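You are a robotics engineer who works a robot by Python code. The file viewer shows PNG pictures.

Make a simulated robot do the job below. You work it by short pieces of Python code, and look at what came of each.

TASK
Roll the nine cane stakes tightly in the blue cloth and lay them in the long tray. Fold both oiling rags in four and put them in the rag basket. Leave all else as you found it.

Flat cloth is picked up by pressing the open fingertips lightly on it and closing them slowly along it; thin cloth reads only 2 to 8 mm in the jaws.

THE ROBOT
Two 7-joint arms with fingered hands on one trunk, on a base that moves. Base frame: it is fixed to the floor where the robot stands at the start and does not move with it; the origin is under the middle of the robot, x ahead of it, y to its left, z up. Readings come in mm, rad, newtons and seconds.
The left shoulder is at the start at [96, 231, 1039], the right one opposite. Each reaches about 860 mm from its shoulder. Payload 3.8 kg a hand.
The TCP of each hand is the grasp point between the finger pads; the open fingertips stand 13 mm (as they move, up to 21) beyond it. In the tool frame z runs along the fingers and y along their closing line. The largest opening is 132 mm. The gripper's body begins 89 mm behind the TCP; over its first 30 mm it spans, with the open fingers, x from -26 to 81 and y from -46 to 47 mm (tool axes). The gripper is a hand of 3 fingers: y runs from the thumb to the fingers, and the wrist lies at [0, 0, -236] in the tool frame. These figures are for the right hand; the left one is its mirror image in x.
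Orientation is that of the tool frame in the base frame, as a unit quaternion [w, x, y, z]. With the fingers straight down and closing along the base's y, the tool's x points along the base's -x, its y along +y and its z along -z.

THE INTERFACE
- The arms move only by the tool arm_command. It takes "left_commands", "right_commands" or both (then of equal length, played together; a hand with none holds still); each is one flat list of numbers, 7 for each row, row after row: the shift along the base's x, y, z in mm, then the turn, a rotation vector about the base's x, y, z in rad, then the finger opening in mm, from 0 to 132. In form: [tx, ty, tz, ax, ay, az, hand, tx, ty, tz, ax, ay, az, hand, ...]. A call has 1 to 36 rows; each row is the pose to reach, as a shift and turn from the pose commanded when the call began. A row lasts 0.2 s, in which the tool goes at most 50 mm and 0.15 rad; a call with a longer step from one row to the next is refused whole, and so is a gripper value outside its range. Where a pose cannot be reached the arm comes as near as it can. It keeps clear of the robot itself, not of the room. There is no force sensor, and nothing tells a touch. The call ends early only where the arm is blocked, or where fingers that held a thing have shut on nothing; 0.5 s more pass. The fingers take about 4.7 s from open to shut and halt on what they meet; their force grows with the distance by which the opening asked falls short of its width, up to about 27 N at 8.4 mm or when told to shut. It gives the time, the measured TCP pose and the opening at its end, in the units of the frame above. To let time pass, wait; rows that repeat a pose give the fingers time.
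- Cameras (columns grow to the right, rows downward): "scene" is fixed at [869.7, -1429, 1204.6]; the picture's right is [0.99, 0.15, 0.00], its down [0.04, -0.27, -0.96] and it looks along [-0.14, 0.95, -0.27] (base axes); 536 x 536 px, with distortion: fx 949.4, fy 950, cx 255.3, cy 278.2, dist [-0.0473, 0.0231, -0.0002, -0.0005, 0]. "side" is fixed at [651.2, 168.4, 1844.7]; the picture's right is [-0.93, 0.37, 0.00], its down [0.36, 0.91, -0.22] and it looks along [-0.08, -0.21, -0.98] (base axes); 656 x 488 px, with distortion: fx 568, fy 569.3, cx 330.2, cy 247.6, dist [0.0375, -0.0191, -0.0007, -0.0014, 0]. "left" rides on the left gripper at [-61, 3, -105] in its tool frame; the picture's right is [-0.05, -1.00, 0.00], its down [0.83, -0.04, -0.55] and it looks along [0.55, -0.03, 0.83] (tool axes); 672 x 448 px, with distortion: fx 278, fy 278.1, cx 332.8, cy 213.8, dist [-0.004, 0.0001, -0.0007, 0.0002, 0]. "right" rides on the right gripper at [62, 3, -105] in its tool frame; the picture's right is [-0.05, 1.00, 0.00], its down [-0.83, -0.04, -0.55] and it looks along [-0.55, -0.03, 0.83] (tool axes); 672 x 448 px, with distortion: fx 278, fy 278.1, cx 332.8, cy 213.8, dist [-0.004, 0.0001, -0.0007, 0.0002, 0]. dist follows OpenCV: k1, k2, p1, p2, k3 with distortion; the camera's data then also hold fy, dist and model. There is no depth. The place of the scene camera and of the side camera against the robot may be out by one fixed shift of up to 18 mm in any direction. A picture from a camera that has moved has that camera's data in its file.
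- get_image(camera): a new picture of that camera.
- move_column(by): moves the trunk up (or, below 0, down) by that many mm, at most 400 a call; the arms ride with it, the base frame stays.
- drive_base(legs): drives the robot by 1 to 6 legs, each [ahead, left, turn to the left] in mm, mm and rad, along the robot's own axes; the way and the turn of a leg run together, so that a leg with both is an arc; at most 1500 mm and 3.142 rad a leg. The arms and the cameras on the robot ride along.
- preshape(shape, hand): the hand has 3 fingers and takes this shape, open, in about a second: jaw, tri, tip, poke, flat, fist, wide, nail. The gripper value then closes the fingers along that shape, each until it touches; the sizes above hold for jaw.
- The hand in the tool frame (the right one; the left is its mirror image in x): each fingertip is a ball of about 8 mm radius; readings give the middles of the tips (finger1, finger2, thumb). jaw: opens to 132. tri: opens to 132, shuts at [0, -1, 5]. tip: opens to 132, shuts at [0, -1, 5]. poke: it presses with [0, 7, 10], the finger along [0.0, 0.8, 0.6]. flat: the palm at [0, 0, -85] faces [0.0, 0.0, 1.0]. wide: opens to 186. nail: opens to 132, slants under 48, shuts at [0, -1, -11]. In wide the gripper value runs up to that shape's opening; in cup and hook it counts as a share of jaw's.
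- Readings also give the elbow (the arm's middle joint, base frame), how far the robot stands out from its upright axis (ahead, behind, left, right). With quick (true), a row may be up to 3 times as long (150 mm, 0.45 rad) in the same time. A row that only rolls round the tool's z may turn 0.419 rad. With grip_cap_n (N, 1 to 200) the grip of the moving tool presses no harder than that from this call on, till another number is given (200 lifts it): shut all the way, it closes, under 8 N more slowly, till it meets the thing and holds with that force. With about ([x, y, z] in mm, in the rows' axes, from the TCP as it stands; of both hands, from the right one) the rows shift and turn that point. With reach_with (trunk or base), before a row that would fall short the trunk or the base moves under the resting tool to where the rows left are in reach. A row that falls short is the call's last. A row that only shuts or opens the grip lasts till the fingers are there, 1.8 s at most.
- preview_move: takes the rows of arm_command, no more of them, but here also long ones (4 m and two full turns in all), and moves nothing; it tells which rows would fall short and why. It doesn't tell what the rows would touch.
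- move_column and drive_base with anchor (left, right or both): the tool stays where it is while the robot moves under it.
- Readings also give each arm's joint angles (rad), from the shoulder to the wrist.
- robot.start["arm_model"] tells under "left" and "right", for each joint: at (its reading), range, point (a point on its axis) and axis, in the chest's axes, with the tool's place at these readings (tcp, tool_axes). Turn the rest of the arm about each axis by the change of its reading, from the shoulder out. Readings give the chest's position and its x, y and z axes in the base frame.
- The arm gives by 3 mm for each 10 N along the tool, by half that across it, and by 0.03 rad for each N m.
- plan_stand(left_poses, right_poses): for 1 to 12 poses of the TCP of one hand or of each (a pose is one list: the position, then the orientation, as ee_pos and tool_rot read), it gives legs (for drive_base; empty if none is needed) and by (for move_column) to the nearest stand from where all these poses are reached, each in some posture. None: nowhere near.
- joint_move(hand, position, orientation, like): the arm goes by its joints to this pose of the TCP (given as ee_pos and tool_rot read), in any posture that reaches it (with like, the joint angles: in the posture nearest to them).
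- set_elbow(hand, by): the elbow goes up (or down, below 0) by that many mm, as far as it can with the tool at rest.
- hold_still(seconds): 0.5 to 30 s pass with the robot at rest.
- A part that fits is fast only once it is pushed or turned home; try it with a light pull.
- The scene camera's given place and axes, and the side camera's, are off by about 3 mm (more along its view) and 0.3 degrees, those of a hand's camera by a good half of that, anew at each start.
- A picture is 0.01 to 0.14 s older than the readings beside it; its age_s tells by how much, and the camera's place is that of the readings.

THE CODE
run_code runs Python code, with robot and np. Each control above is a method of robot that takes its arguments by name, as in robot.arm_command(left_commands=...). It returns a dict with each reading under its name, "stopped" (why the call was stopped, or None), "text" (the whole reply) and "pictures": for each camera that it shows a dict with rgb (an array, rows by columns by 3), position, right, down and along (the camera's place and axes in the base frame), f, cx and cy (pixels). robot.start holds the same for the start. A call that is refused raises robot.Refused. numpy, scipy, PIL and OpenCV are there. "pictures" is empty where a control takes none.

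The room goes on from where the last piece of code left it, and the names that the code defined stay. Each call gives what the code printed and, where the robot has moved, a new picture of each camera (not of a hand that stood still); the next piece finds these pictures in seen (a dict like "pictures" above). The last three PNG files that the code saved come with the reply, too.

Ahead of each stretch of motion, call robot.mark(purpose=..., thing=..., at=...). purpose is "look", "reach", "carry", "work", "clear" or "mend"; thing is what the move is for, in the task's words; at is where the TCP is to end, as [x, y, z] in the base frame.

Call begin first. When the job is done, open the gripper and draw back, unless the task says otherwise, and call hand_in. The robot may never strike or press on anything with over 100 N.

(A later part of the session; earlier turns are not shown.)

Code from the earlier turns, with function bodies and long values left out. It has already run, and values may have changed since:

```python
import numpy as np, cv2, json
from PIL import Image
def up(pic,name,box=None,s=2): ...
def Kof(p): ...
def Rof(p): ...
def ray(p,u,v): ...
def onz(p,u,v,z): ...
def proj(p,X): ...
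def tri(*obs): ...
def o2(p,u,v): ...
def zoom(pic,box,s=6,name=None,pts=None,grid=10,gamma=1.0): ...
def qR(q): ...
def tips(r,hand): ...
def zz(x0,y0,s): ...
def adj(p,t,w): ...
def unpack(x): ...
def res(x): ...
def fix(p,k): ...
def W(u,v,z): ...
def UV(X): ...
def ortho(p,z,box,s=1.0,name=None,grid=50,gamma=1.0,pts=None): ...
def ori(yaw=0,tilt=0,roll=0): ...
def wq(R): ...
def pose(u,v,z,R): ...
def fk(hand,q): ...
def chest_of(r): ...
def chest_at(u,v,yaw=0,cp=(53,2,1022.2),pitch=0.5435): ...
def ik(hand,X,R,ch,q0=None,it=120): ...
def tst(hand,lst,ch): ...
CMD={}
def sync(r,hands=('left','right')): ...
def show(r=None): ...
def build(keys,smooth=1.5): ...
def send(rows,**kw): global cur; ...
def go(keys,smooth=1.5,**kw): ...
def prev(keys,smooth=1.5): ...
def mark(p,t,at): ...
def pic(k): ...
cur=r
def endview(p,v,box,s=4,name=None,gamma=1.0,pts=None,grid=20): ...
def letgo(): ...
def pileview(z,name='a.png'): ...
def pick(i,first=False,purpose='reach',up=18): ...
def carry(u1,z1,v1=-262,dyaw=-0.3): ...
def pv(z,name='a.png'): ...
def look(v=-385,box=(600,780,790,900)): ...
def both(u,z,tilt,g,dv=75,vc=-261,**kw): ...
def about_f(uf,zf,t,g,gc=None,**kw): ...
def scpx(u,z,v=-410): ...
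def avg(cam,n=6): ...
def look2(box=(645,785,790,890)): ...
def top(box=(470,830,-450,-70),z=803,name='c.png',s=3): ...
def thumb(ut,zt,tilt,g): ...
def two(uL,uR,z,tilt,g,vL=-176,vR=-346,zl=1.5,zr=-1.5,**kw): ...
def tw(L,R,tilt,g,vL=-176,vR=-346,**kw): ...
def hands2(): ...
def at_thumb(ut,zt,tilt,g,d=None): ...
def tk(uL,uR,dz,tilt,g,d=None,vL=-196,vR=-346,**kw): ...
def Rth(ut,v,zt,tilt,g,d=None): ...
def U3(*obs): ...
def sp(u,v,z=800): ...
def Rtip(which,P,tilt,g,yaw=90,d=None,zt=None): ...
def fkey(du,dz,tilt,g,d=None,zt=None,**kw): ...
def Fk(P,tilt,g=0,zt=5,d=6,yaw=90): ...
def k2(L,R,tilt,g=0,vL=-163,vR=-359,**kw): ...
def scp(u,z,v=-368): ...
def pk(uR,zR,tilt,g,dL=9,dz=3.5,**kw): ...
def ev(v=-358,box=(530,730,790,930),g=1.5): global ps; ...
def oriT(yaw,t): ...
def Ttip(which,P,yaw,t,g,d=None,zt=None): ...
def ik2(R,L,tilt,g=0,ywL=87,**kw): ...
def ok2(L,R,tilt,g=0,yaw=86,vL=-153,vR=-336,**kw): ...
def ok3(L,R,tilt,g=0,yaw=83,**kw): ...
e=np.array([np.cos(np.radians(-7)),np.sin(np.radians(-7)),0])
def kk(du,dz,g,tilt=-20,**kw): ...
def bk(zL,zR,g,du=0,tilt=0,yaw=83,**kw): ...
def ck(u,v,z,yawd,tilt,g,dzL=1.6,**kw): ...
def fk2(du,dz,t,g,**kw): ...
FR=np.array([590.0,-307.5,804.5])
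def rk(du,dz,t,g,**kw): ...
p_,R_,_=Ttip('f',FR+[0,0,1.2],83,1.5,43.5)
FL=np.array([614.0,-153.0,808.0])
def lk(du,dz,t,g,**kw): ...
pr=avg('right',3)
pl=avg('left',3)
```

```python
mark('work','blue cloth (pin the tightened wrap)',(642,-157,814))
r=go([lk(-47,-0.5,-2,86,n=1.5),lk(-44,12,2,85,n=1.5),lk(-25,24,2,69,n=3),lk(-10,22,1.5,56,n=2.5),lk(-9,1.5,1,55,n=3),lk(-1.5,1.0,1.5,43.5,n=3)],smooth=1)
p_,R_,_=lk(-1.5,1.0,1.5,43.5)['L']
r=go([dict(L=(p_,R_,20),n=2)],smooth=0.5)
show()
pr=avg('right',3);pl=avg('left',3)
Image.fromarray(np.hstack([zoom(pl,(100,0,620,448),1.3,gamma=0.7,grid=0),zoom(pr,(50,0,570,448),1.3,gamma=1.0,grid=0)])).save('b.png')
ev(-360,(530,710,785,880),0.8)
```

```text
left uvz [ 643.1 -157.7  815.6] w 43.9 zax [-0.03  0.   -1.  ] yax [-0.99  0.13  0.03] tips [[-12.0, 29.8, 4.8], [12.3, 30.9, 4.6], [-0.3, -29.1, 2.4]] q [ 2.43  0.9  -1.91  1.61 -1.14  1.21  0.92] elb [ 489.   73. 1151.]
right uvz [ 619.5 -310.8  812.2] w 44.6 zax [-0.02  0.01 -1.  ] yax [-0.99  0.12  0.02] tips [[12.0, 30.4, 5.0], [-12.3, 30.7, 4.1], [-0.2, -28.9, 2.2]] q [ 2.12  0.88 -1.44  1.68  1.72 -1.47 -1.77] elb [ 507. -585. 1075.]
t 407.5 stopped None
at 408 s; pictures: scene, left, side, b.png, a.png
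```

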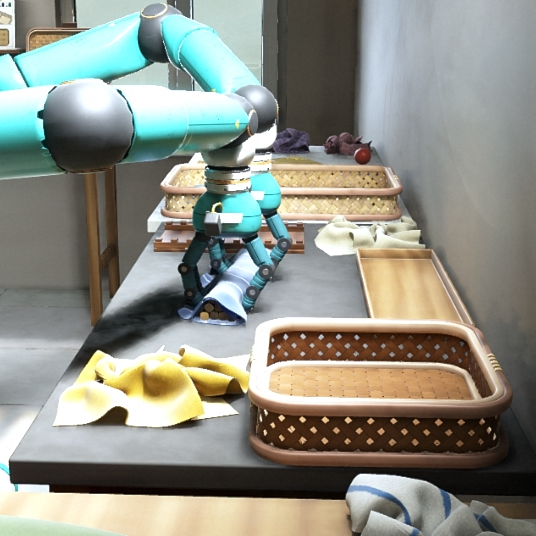

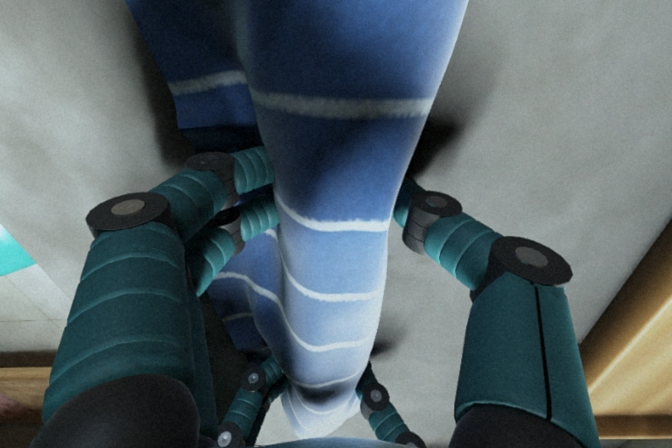

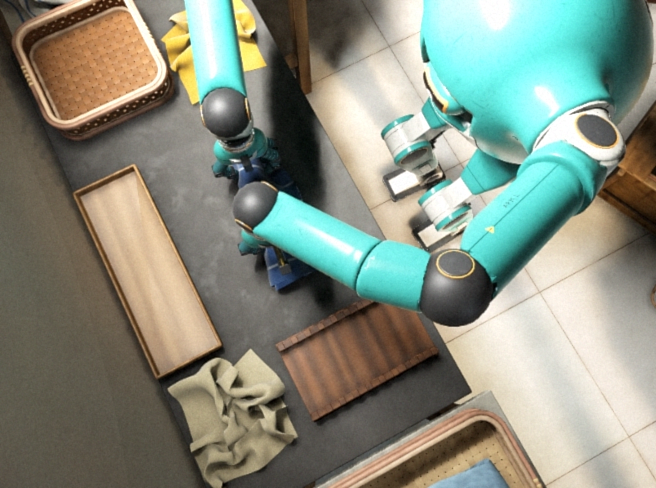

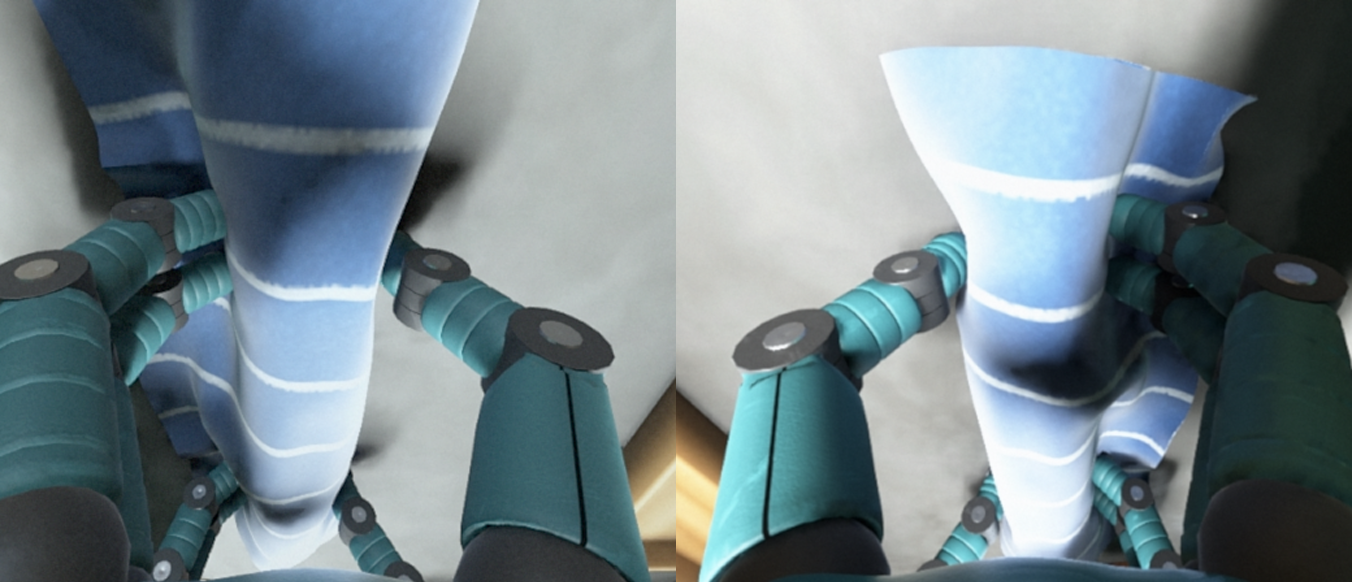

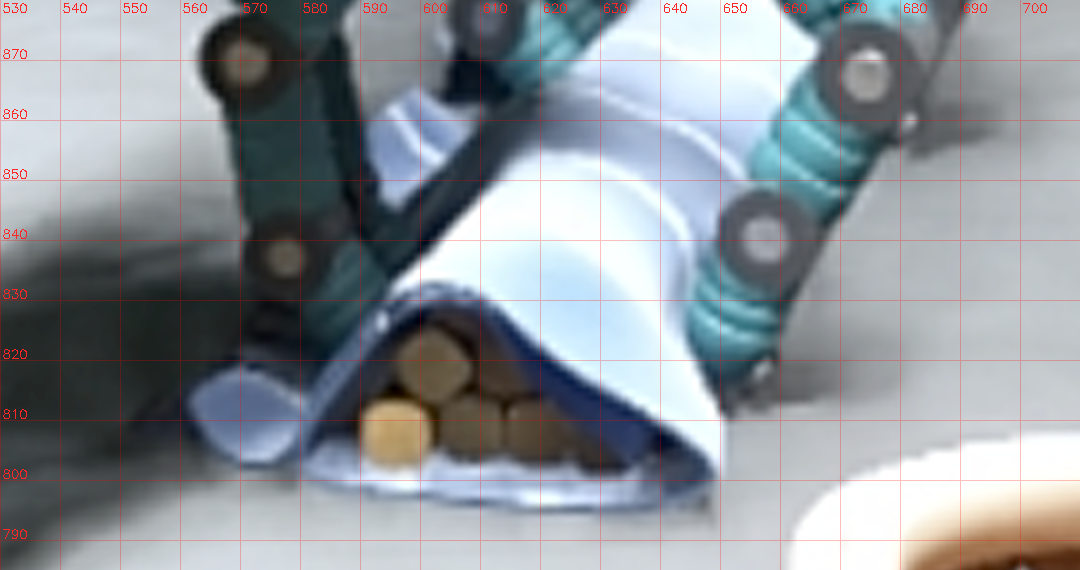

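```python
HL=UV(CMD['left'][0]);HR=UV(CMD['right'][0]);print(HL,HR)
CMD['left'][2]=0;CMD['right'][2]=0
def hk(d,tilt=1.5,g=0,**kw): return dict(L=(tuple(HL+d),oriT(83,tilt),g),R=(tuple(HR+d),oriT(83,tilt),g),**kw)
mark('carry','stakes rolled in the blue cloth',(865,-229,818))
r=go([hk(np.array([0,0,7.]),n=4),hk(np.array([0,0,16.]),n=3)],smooth=0.5,grip_cap_n=16)
show()
pr=avg('right',3);pl=avg('left',3)
Image.fromarray(np.hstack([zoom(pl,(100,0,620,448),1.3,gamma=0.7,grid=0),zoom(pr,(50,0,570,448),1.3,gamma=1.0,grid=0)])).save('b.png')
ev(-360,(530,710,785,880),0.8)
```

```text
[ 642.90337386 -156.54888807  813.1998897 ] [ 620.39219309 -311.23169208  809.8998897 ]
left uvz [ 643.8 -157.8  830.8] w 31.0 zax [-0.03  0.   -1.  ] yax [-0.99  0.13  0.03] tips [[-11.7, 21.5, 5.6], [11.5, 23.7, 4.9], [-0.4, -21.8, 3.9]] q [ 2.46  0.91 -1.92  1.61 -1.12  1.22  0.91] elb [ 486.   73. 1161.]
right uvz [ 620.2 -310.6  827.7] w 31.3 zax [-0.02  0.01 -1.  ] yax [-0.99  0.12  0.02] tips [[12.5, 21.5, 3.8], [-11.9, 22.2, 4.4], [0.2, -19.8, 2.3]] q [ 2.14  0.89 -1.43  1.68  1.74 -1.5  -1.77] elb [ 506. -585. 1082.]
t 410.1 stopped None
at 412 s; pictures: scene, right, left, side, b.png, a.png
```

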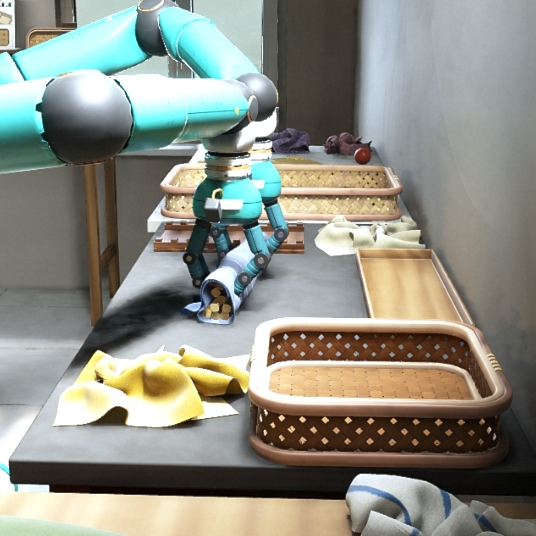

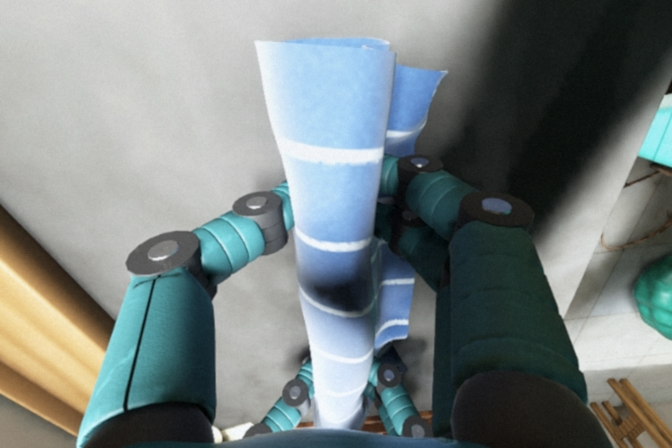

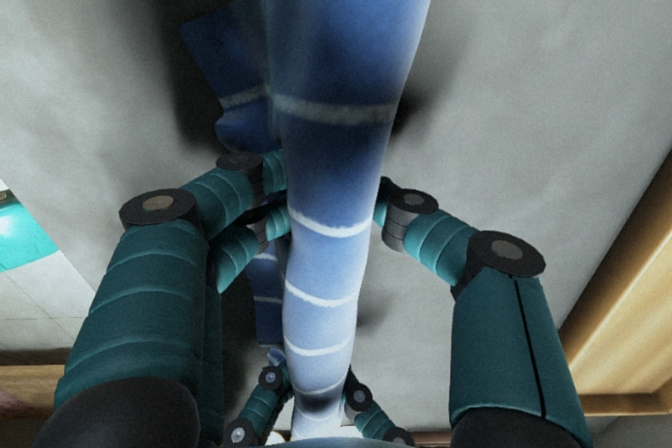

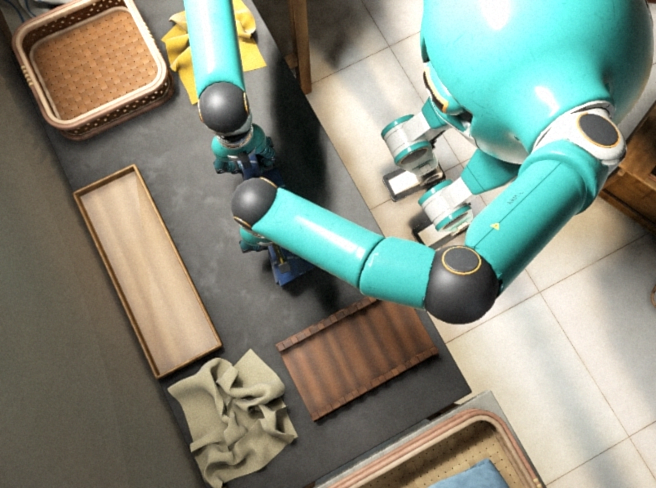

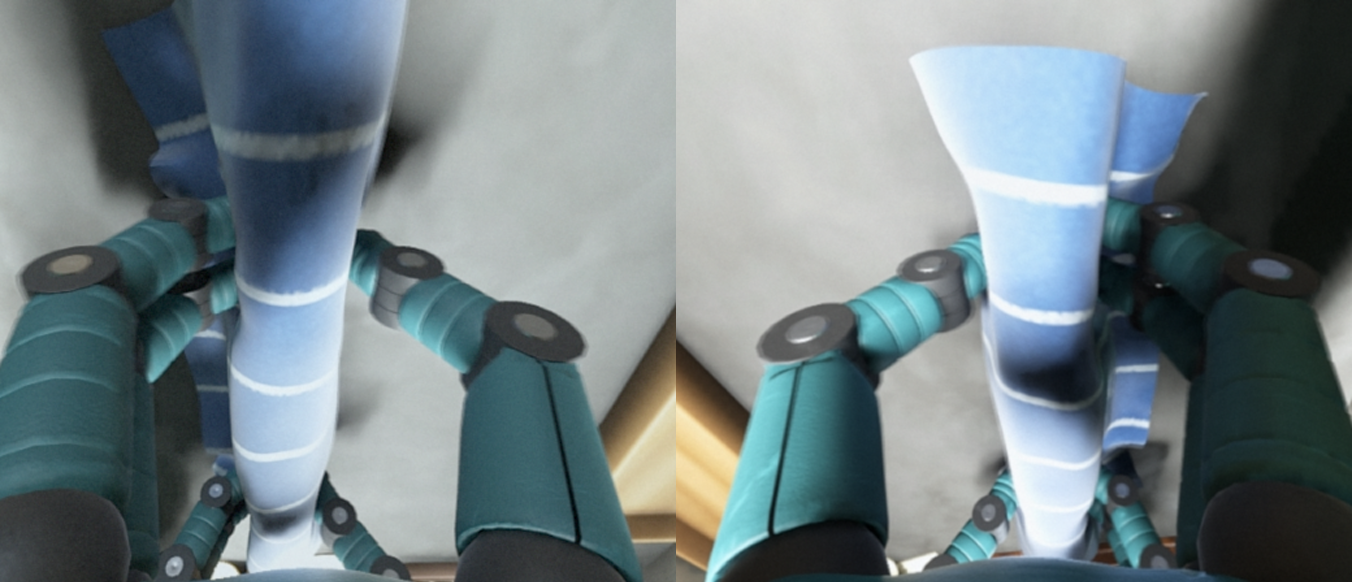

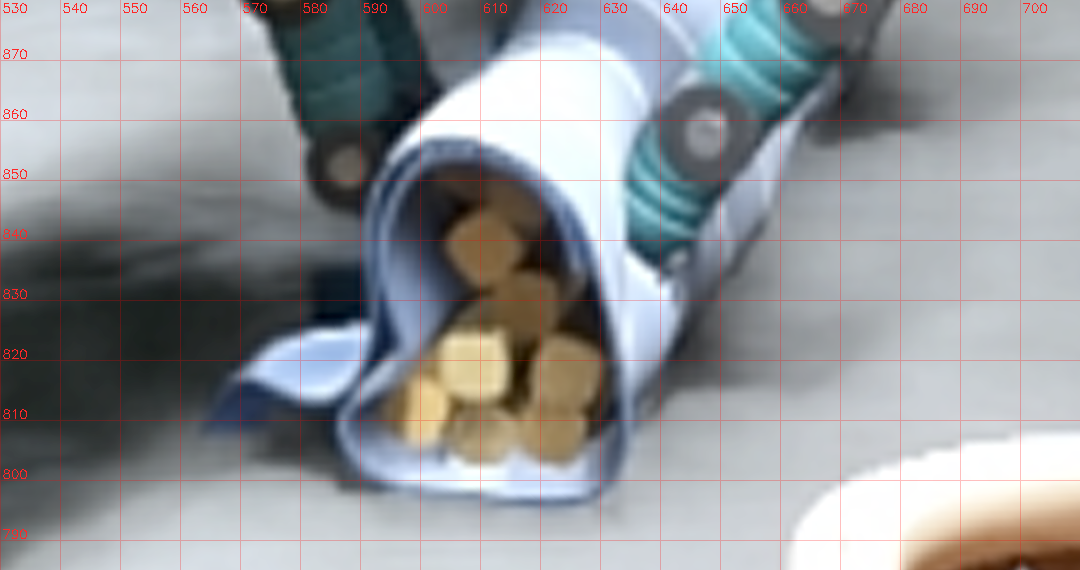

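```python
r=go([hk(np.array([0,0,26.]),n=3),hk(np.array([0,0,44.]),n=3)],smooth=0.5)
show()
pr=avg('right',3);pl=avg('left',3)
Image.fromarray(np.hstack([zoom(pl,(100,0,620,448),1.3,gamma=0.7,grid=0),zoom(pr,(50,0,570,448),1.3,gamma=1.0,grid=0)])).save('b.png')
ev(-360,(530,710,785,905),0.8)
```

```text
left uvz [ 643.6 -157.6  857.2] w 18.7 zax [-0.02  0.   -1.  ] yax [-0.99  0.13  0.02] tips [[-11.8, 17.2, 5.2], [12.4, 17.7, 4.7], [-0.1, -16.9, 3.8]] q [ 2.49  0.92 -1.9   1.6  -1.09  1.27  0.9 ] elb [ 480.   75. 1173.]
right uvz [ 620.  -310.7  853.8] w 16.6 zax [-0.02  0.01 -1.  ] yax [-0.99  0.12  0.02] tips [[12.0, 15.1, 4.4], [-11.6, 15.4, 6.0], [0.0, -13.4, 1.9]] q [ 2.18  0.9  -1.42  1.67  1.78 -1.53 -1.77] elb [ 504. -585. 1098.]
t 416.9 stopped None
at 418 s; pictures: scene, right, left, side, b.png, a.png
```

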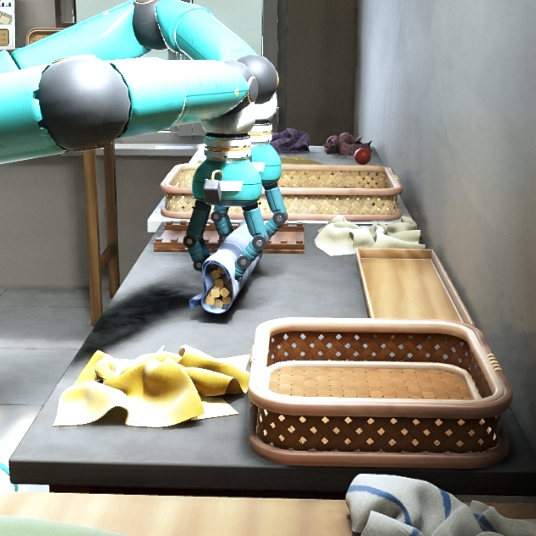

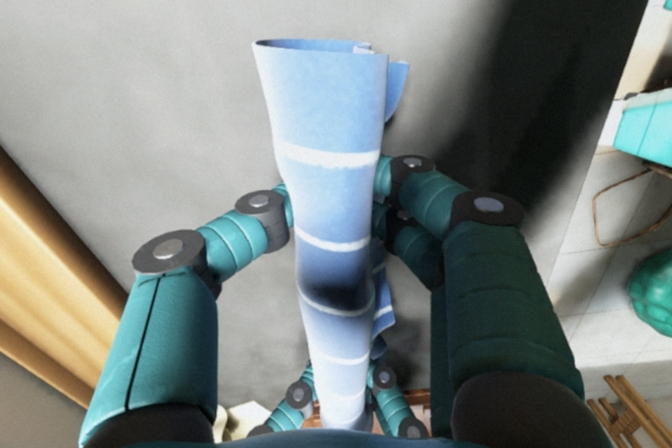

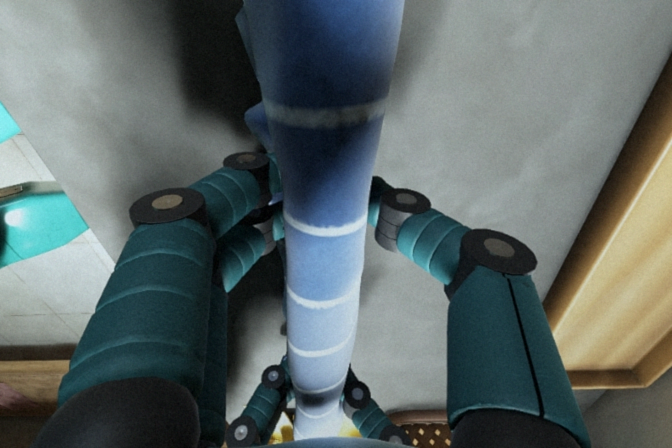

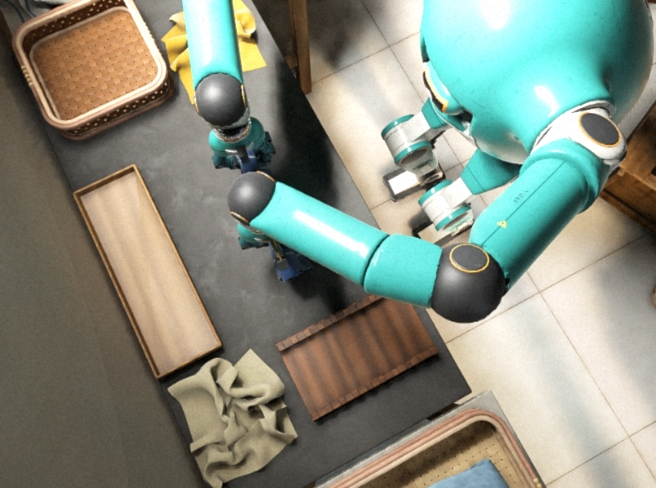

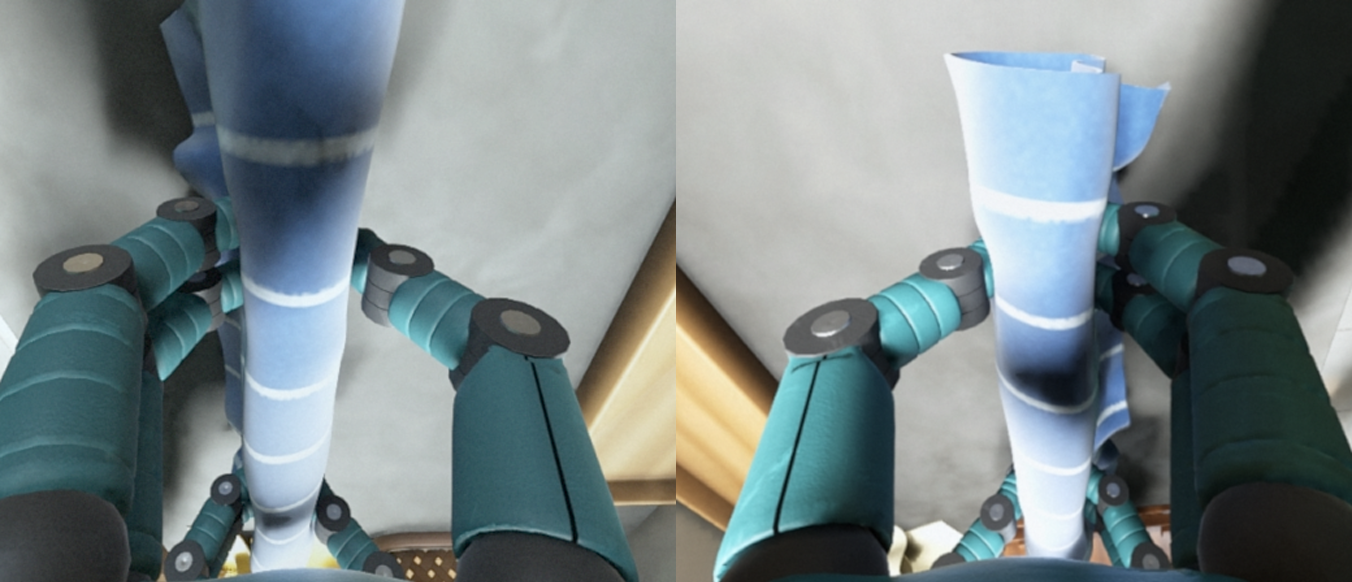

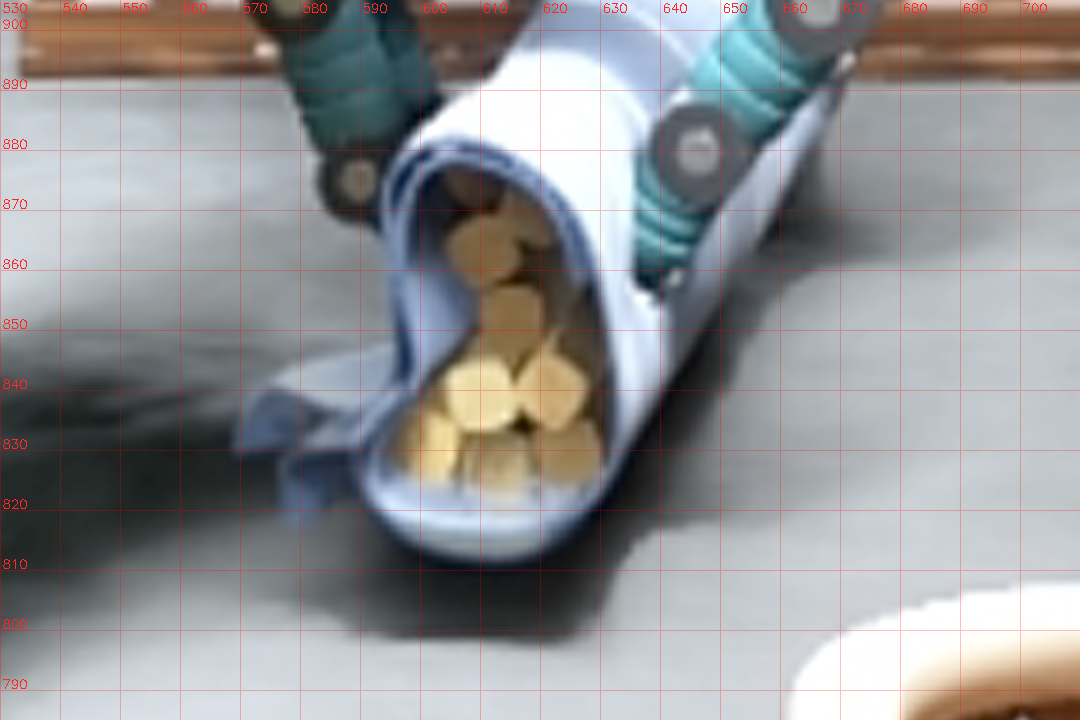

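```python
mark('work','blue cloth (draw the wrap tight)',(632,-234,835))
r=go([hk(np.array([0,0,27.]),n=3)],smooth=0.5)
CMD['left'][2]=17;CMD['right'][2]=15
r=go([hk(np.array([-1,0,23.]),g=34,n=4),hk(np.array([-2,0,24.]),g=60,n=4.5),hk(np.array([-2,0,20.]),g=86,n=4.5)],smooth=0.5)
show()
pr=avg('right',3);pl=avg('left',3)
Image.fromarray(np.hstack([zoom(pl,(100,0,620,448),1.3,gamma=0.7,grid=0),zoom(pr,(50,0,570,448),1.3,gamma=1.0,grid=0)])).save('b.png')
ev(-360,(530,710,785,880),0.8)
A=ortho(pl,812,(550,720,-240,-80),3.8,None,grid=10,gamma=0.7);B=ortho(pr,812,(530,700,-390,-230),3.8,None,grid=10,gamma=1.0)
Image.fromarray(np.hstack([A,B])).save('c.png')
```

```text
left uvz [ 641.1 -157.7  833.4] w 84.6 zax [-0.03  0.   -1.  ] yax [-0.99  0.13  0.03] tips [[-12.1, 50.5, 6.4], [12.2, 50.7, 4.9], [0.9, -52.4, 3.1]] q [ 2.46  0.91 -1.91  1.62 -1.12  1.23  0.92] elb [ 485.   75. 1163.]
right uvz [ 618.4 -310.7  829.8] w 84.2 zax [-0.02  0.01 -1.  ] yax [-0.99  0.12  0.02] tips [[11.7, 50.4, 4.7], [-11.8, 49.9, 5.6], [-0.5, -52.0, 4.2]] q [ 2.14  0.89 -1.43  1.69  1.74 -1.5  -1.76] elb [ 506. -586. 1085.]
t 425.4 stopped None
at 425 s; pictures: scene, right, left, side, b.png, a.png, c.png
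```

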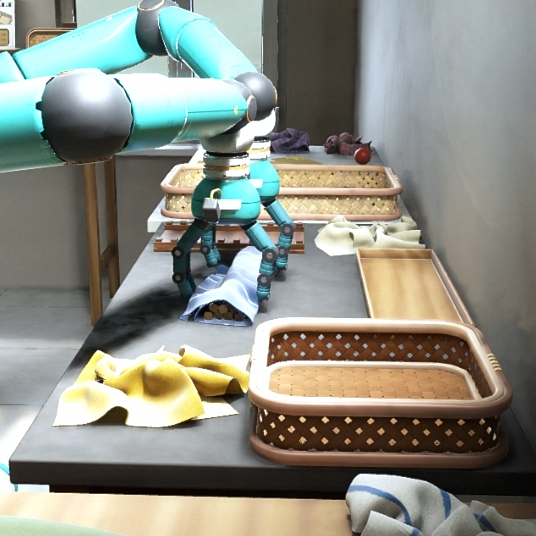

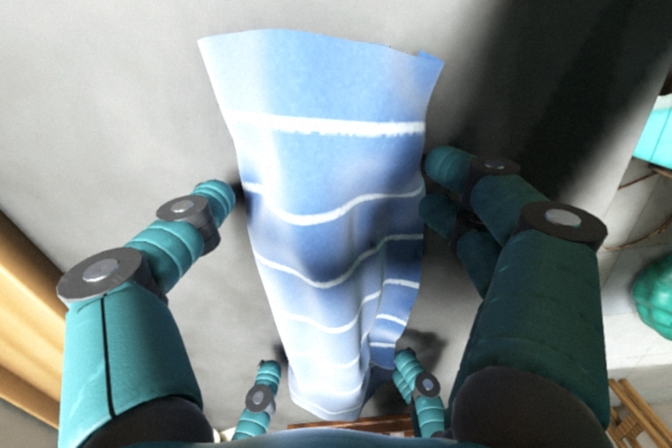

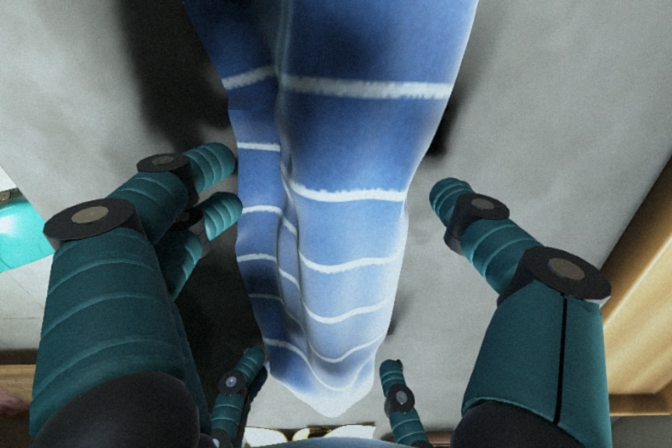

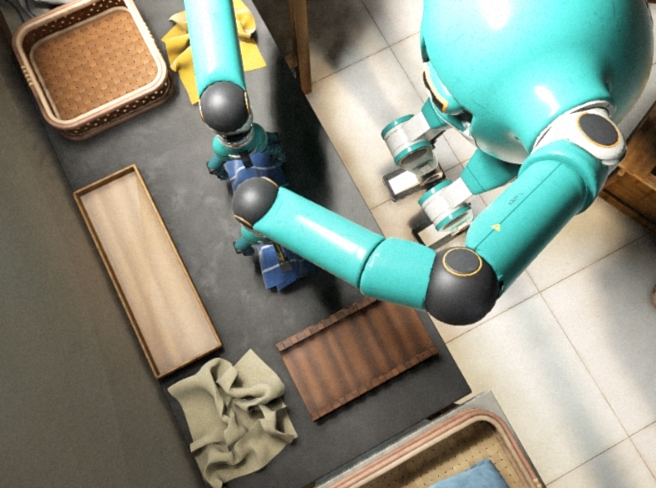

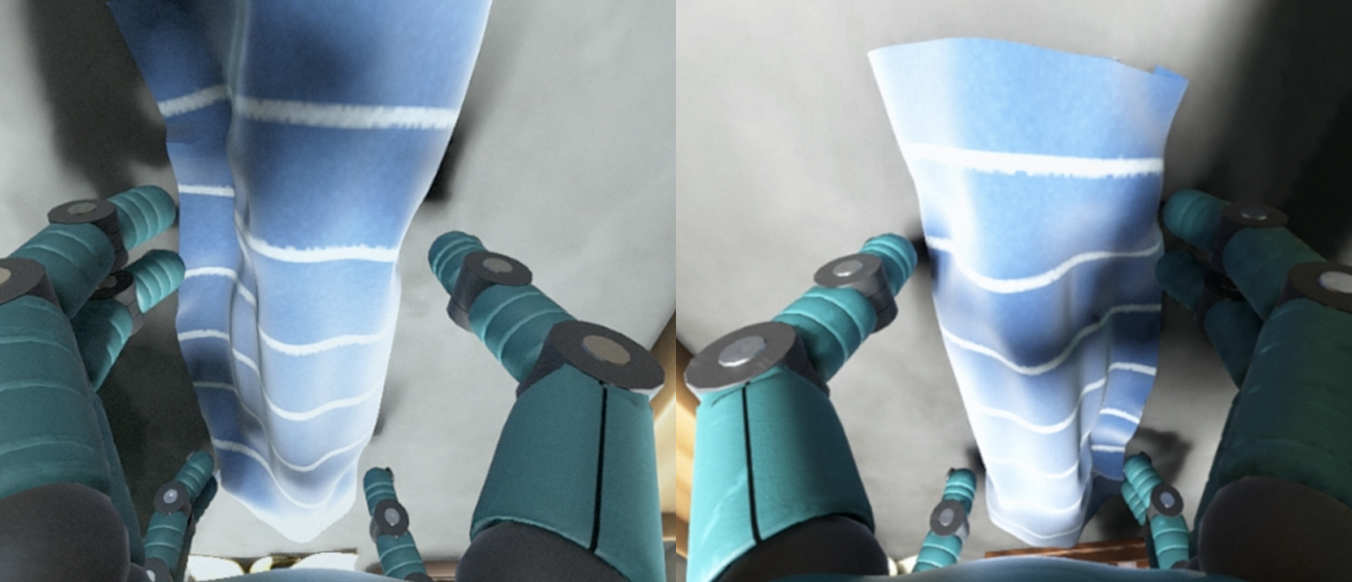

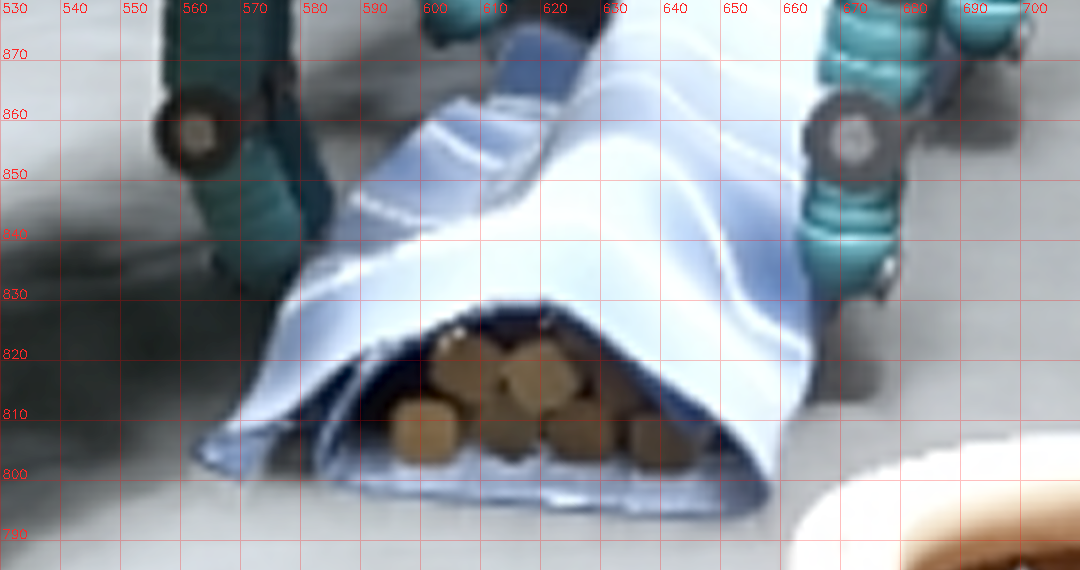

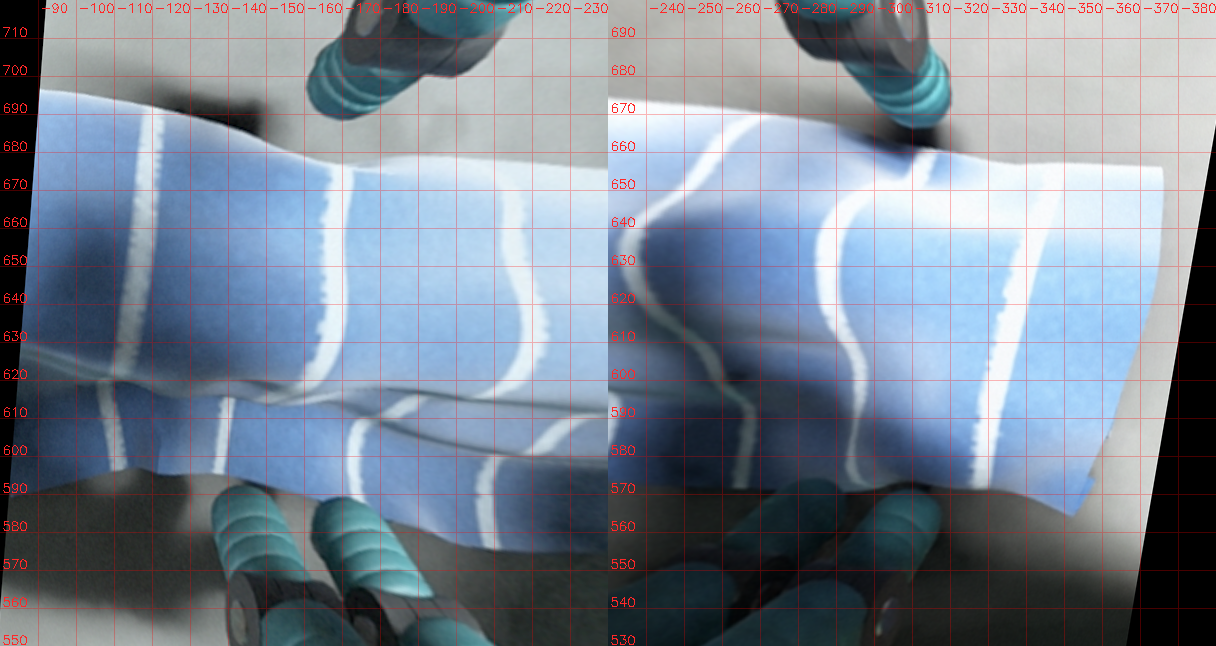

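```python
FL=np.array([615.0,-153.0,808.0]);FR=np.array([593.0,-307.5,804.5])
def lr(l,r_,**kw): return dict(L=lk(*l)['L'],R=rk(*r_)['R'],**kw)
mark('work','blue cloth (draw the wrap tight)',(605,-309,812))
r=go([lr((-14,14,1,80),(-16,16,-1,100),n=3),lr((-12,1.5,1.2,72),(-14,-0.5,-2,100),n=3),lr((0,1.2,1.5,44),(-14,-0.5,-2,100),n=6)],smooth=1)
p_,R_,_=lk(0,1.2,1.5,44)['L'];CMD['left'][2]=25
r=go([dict(L=(p_,R_,25),R=rk(-48,-0.5,-2,100)['R'],n=5.5)],smooth=1)
show()
pr=avg('right',3);pl=avg('left',3)
Image.fromarray(np.hstack([zoom(pl,(100,0,620,448),1.3,gamma=0.7,grid=0),zoom(pr,(50,0,570,448),1.3,gamma=1.0,grid=0)])).save('b.png')
ev(-360,(520,700,785,880),0.8)
```

```text
left uvz [ 645.7 -158.5  814.8] w 25.9 zax [-0.03  0.   -1.  ] yax [-0.99  0.13  0.03] tips [[-12.0, 20.9, 4.9], [12.3, 20.9, 4.3], [0.6, -17.6, 2.8]] q [ 2.42  0.89 -1.91  1.6  -1.14  1.21  0.91] elb [ 490.   71. 1150.]
right uvz [ 604.4 -307.5  814. ] w 99.4 zax [ 0.03  0.   -1.  ] yax [-0.99  0.13 -0.03] tips [[12.2, 57.9, 4.4], [-12.8, 55.9, 6.4], [-0.2, -58.5, 3.5]] q [ 2.14  0.91 -1.45  1.79  1.68 -1.44 -1.66] elb [ 504. -591. 1082.]
t 430.8 stopped None
at 432 s; pictures: scene, right, left, side, b.png, a.png
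```

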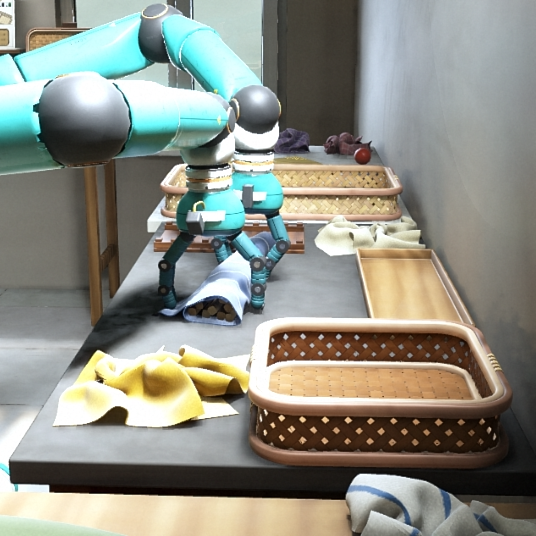

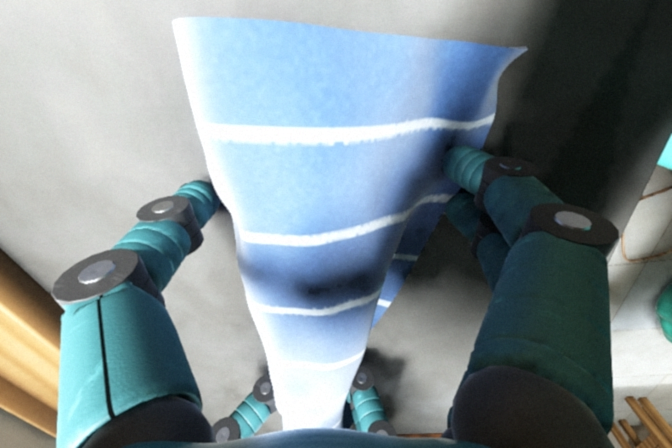

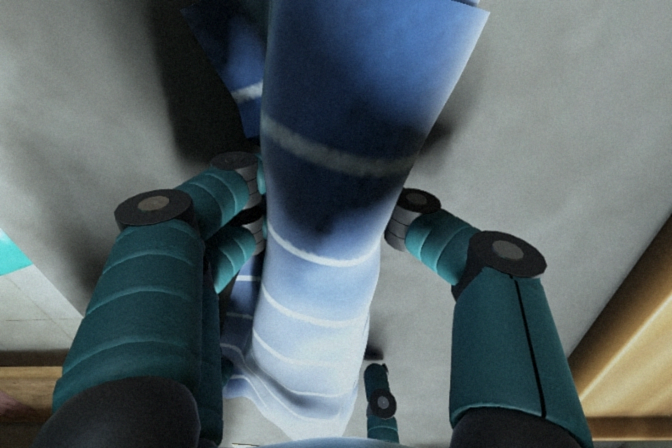

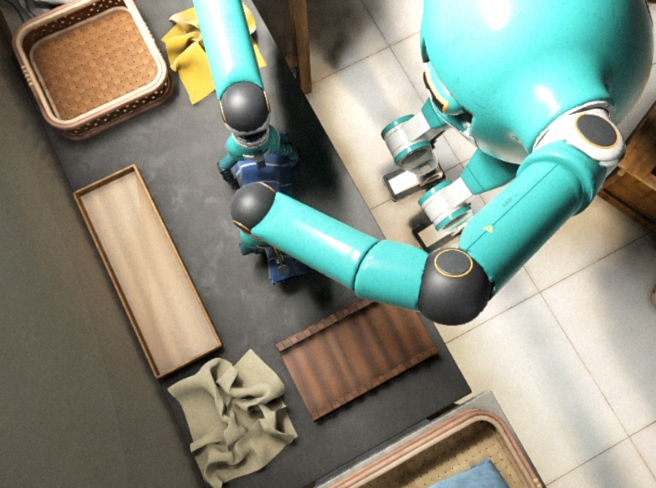

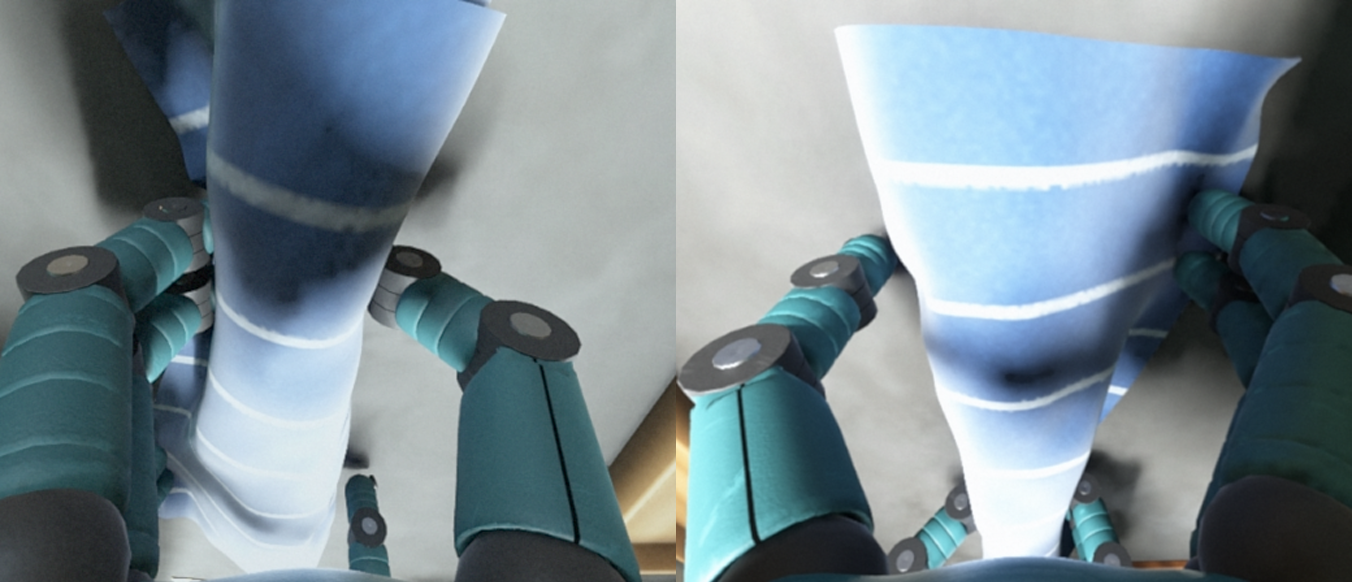

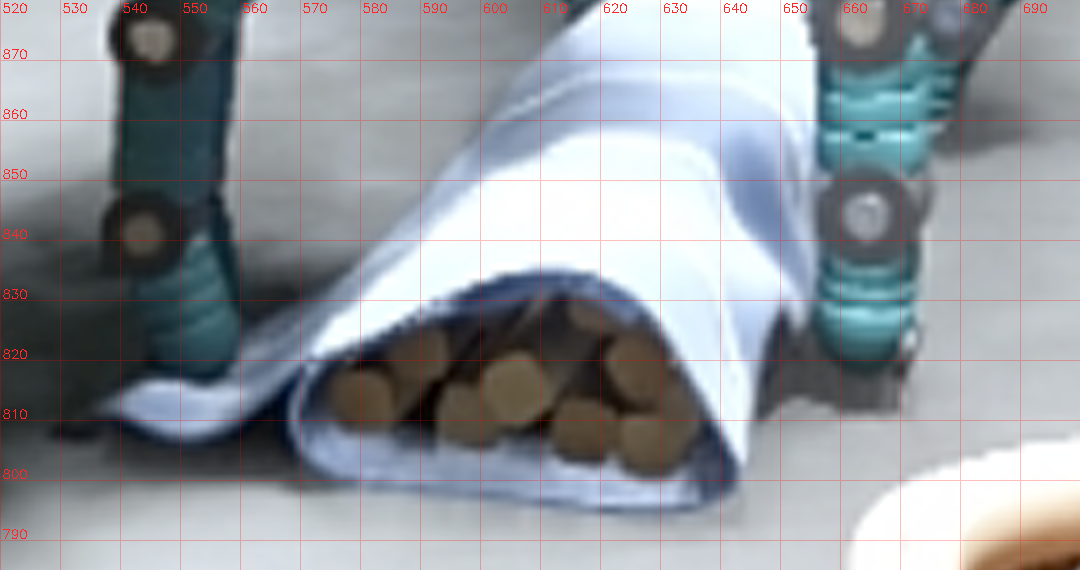

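```python
def tk(P,yaw,t,g): return Ttip('t',np.array(P,float),yaw,t,g)
def ff(P,yaw,t,g): return Ttip('f',np.array(P,float),yaw,t,g)
mark('work','blue cloth (pin the tightened wrap)',(610,-309,811))
r=go([dict(R=tk((662,-314.5,807),83,6,99),n=1.5),dict(R=tk((661,-315,806.5),81,11,78),n=4),dict(R=tk((660,-316,806),80,0.5,74),n=2.5),
      dict(R=ff((578,-302,805.7),79,1.3,60),n=3),dict(R=ff((580,-302,805.7),79,1.5,42),n=4.5)],smooth=1)
show()
pr=avg('right',3);pl=avg('left',3)
Image.fromarray(np.hstack([zoom(pl,(100,0,620,448),1.3,gamma=0.7,grid=0),zoom(pr,(50,0,570,448),1.3,gamma=1.0,grid=0)])).save('b.png')
ev(-360,(520,700,785,880),0.8)
```

```text
left uvz [ 646.4 -158.   815.9] w 23.4 zax [-0.03  0.   -1.  ] yax [-0.99  0.13  0.03] tips [[-12.0, 20.9, 4.9], [11.4, 21.0, 5.6], [-0.5, -20.2, 4.3]] q [ 2.42  0.89 -1.92  1.6  -1.14  1.21  0.91] elb [ 490.   71. 1151.]
right uvz [ 608.8 -307.6  811.1] w 45.7 zax [-0.02  0.01 -1.  ] yax [-0.98  0.19  0.03] tips [[12.1, 29.2, 4.8], [-11.6, 31.0, 4.4], [-0.2, -32.3, 4.2]] q [ 2.13  0.89 -1.46  1.72  1.73 -1.45 -1.66] elb [ 507. -586. 1079.]
t 436.7 stopped None
at 438 s; pictures: scene, right, side, b.png, a.png
```

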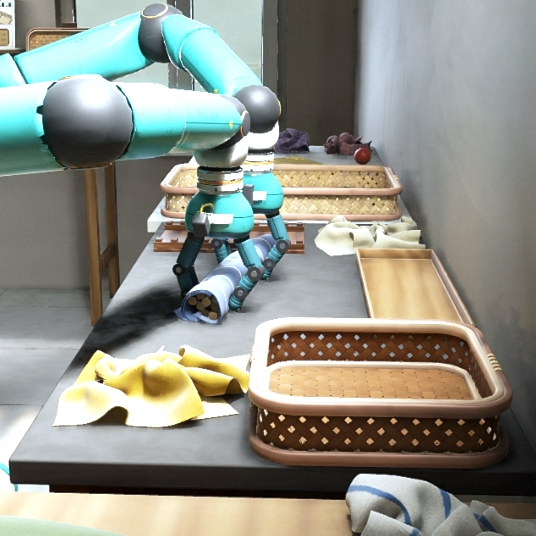

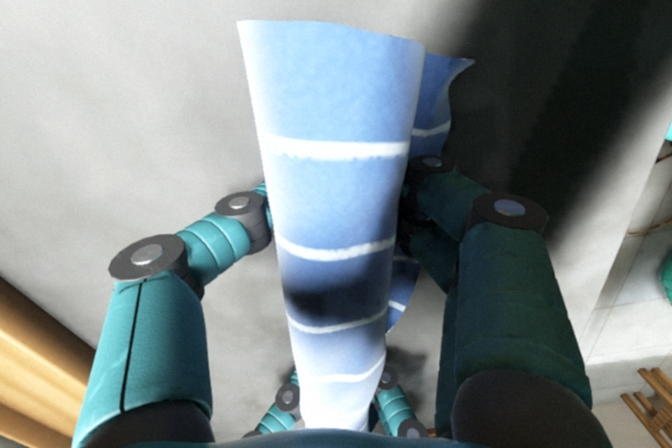

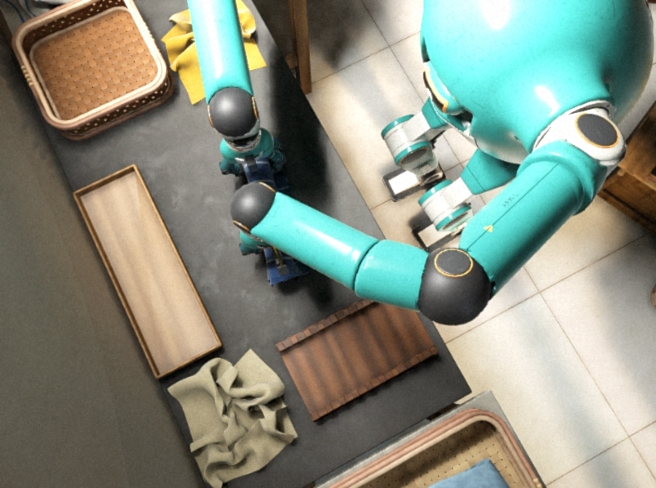

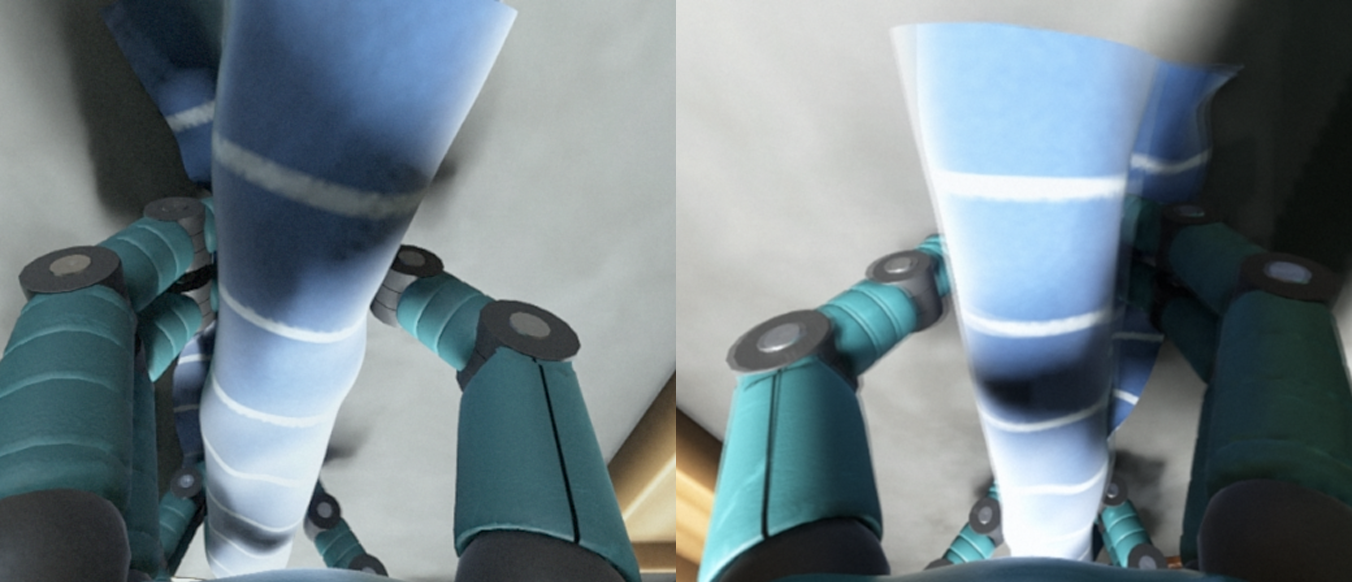

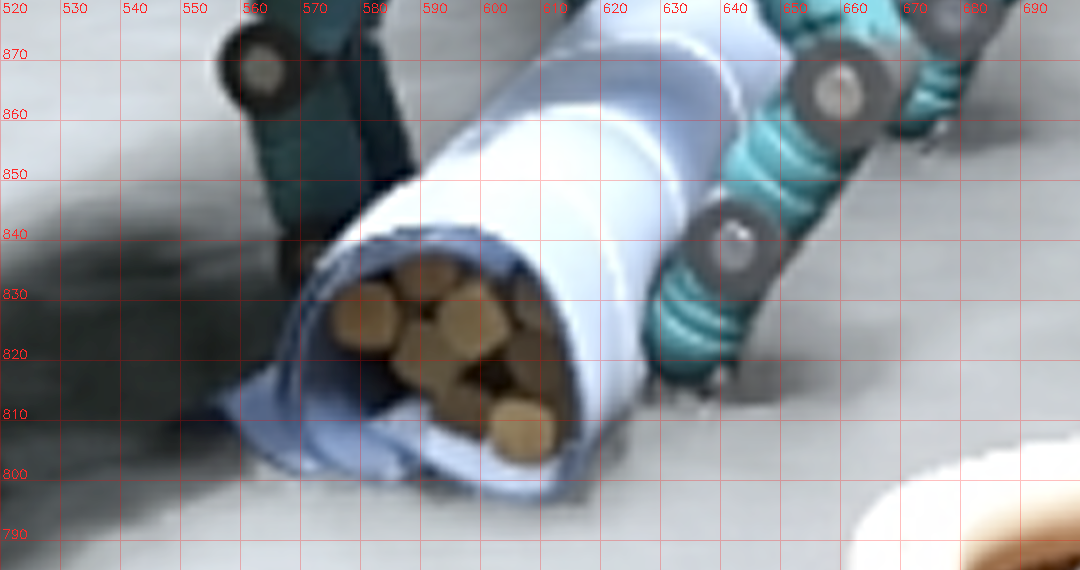

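```python
for hd in('left','right'): print(hd,[UV(x).round(1) for x in tips(cur,hd)])
e2=np.array([np.cos(np.radians(-11)),np.sin(np.radians(-11)),0])
FL=np.array([624.5,-155.0,808.0])
mark('work','blue cloth (draw the wrap tight)',(625,-155,815))
CMD['left'][2]=24
r=go([dict(L=ff(FL+[0,0,1.8]-e2*1,82,1.0,30),n=1.5),dict(L=ff(FL+[0,0,1.5]-e2*3,79,-1.5,98),n=13),dict(L=ff(FL+[0,0,-0.5]-e2*5,79,-2,98),n=1.2),dict(L=ff(FL+[0,0,-0.5]-e2*56,79,-2,98),n=7)],smooth=1)
show()
pr=avg('right',3);pl=avg('left',3)
Image.fromarray(np.hstack([zoom(pl,(100,0,620,448),1.3,gamma=0.7,grid=0),zoom(pr,(50,0,570,448),1.3,gamma=1.0,grid=0)])).save('b.png')
ev(-360,(520,700,785,880),0.8)
```

```text
left [array([ 627. , -143.4,  811.6]), array([ 624. , -166.6,  810.9]), array([ 666.3, -160. ,  811. ])]
right [array([ 577.7, -313.9,  807. ]), array([ 580.5, -290.3,  807.5]), array([ 640.4, -313.6,  806.1])]
left uvz [ 626.4 -156.6  817.1] w 98.6 zax [ 0.03 -0.01 -1.  ] yax [-0.98  0.19 -0.03] tips [[-11.4, 55.8, 5.5], [11.6, 57.4, 4.9], [0.1, -58.4, 4.0]] q [ 2.47  0.94 -1.94  1.75 -1.21  1.14  0.96] elb [ 481.   84. 1163.]
right uvz [ 609.  -307.6  811.5] w 29.5 zax [-0.02  0.01 -1.  ] yax [-0.98  0.19  0.03] tips [[12.2, 23.1, 5.1], [-11.5, 23.3, 5.0], [0.2, -22.7, 3.8]] q [ 2.14  0.89 -1.46  1.72  1.73 -1.45 -1.66] elb [ 507. -586. 1079.]
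t 442.9 stopped None
at 443 s; pictures: scene, left, side, b.png, a.png
```

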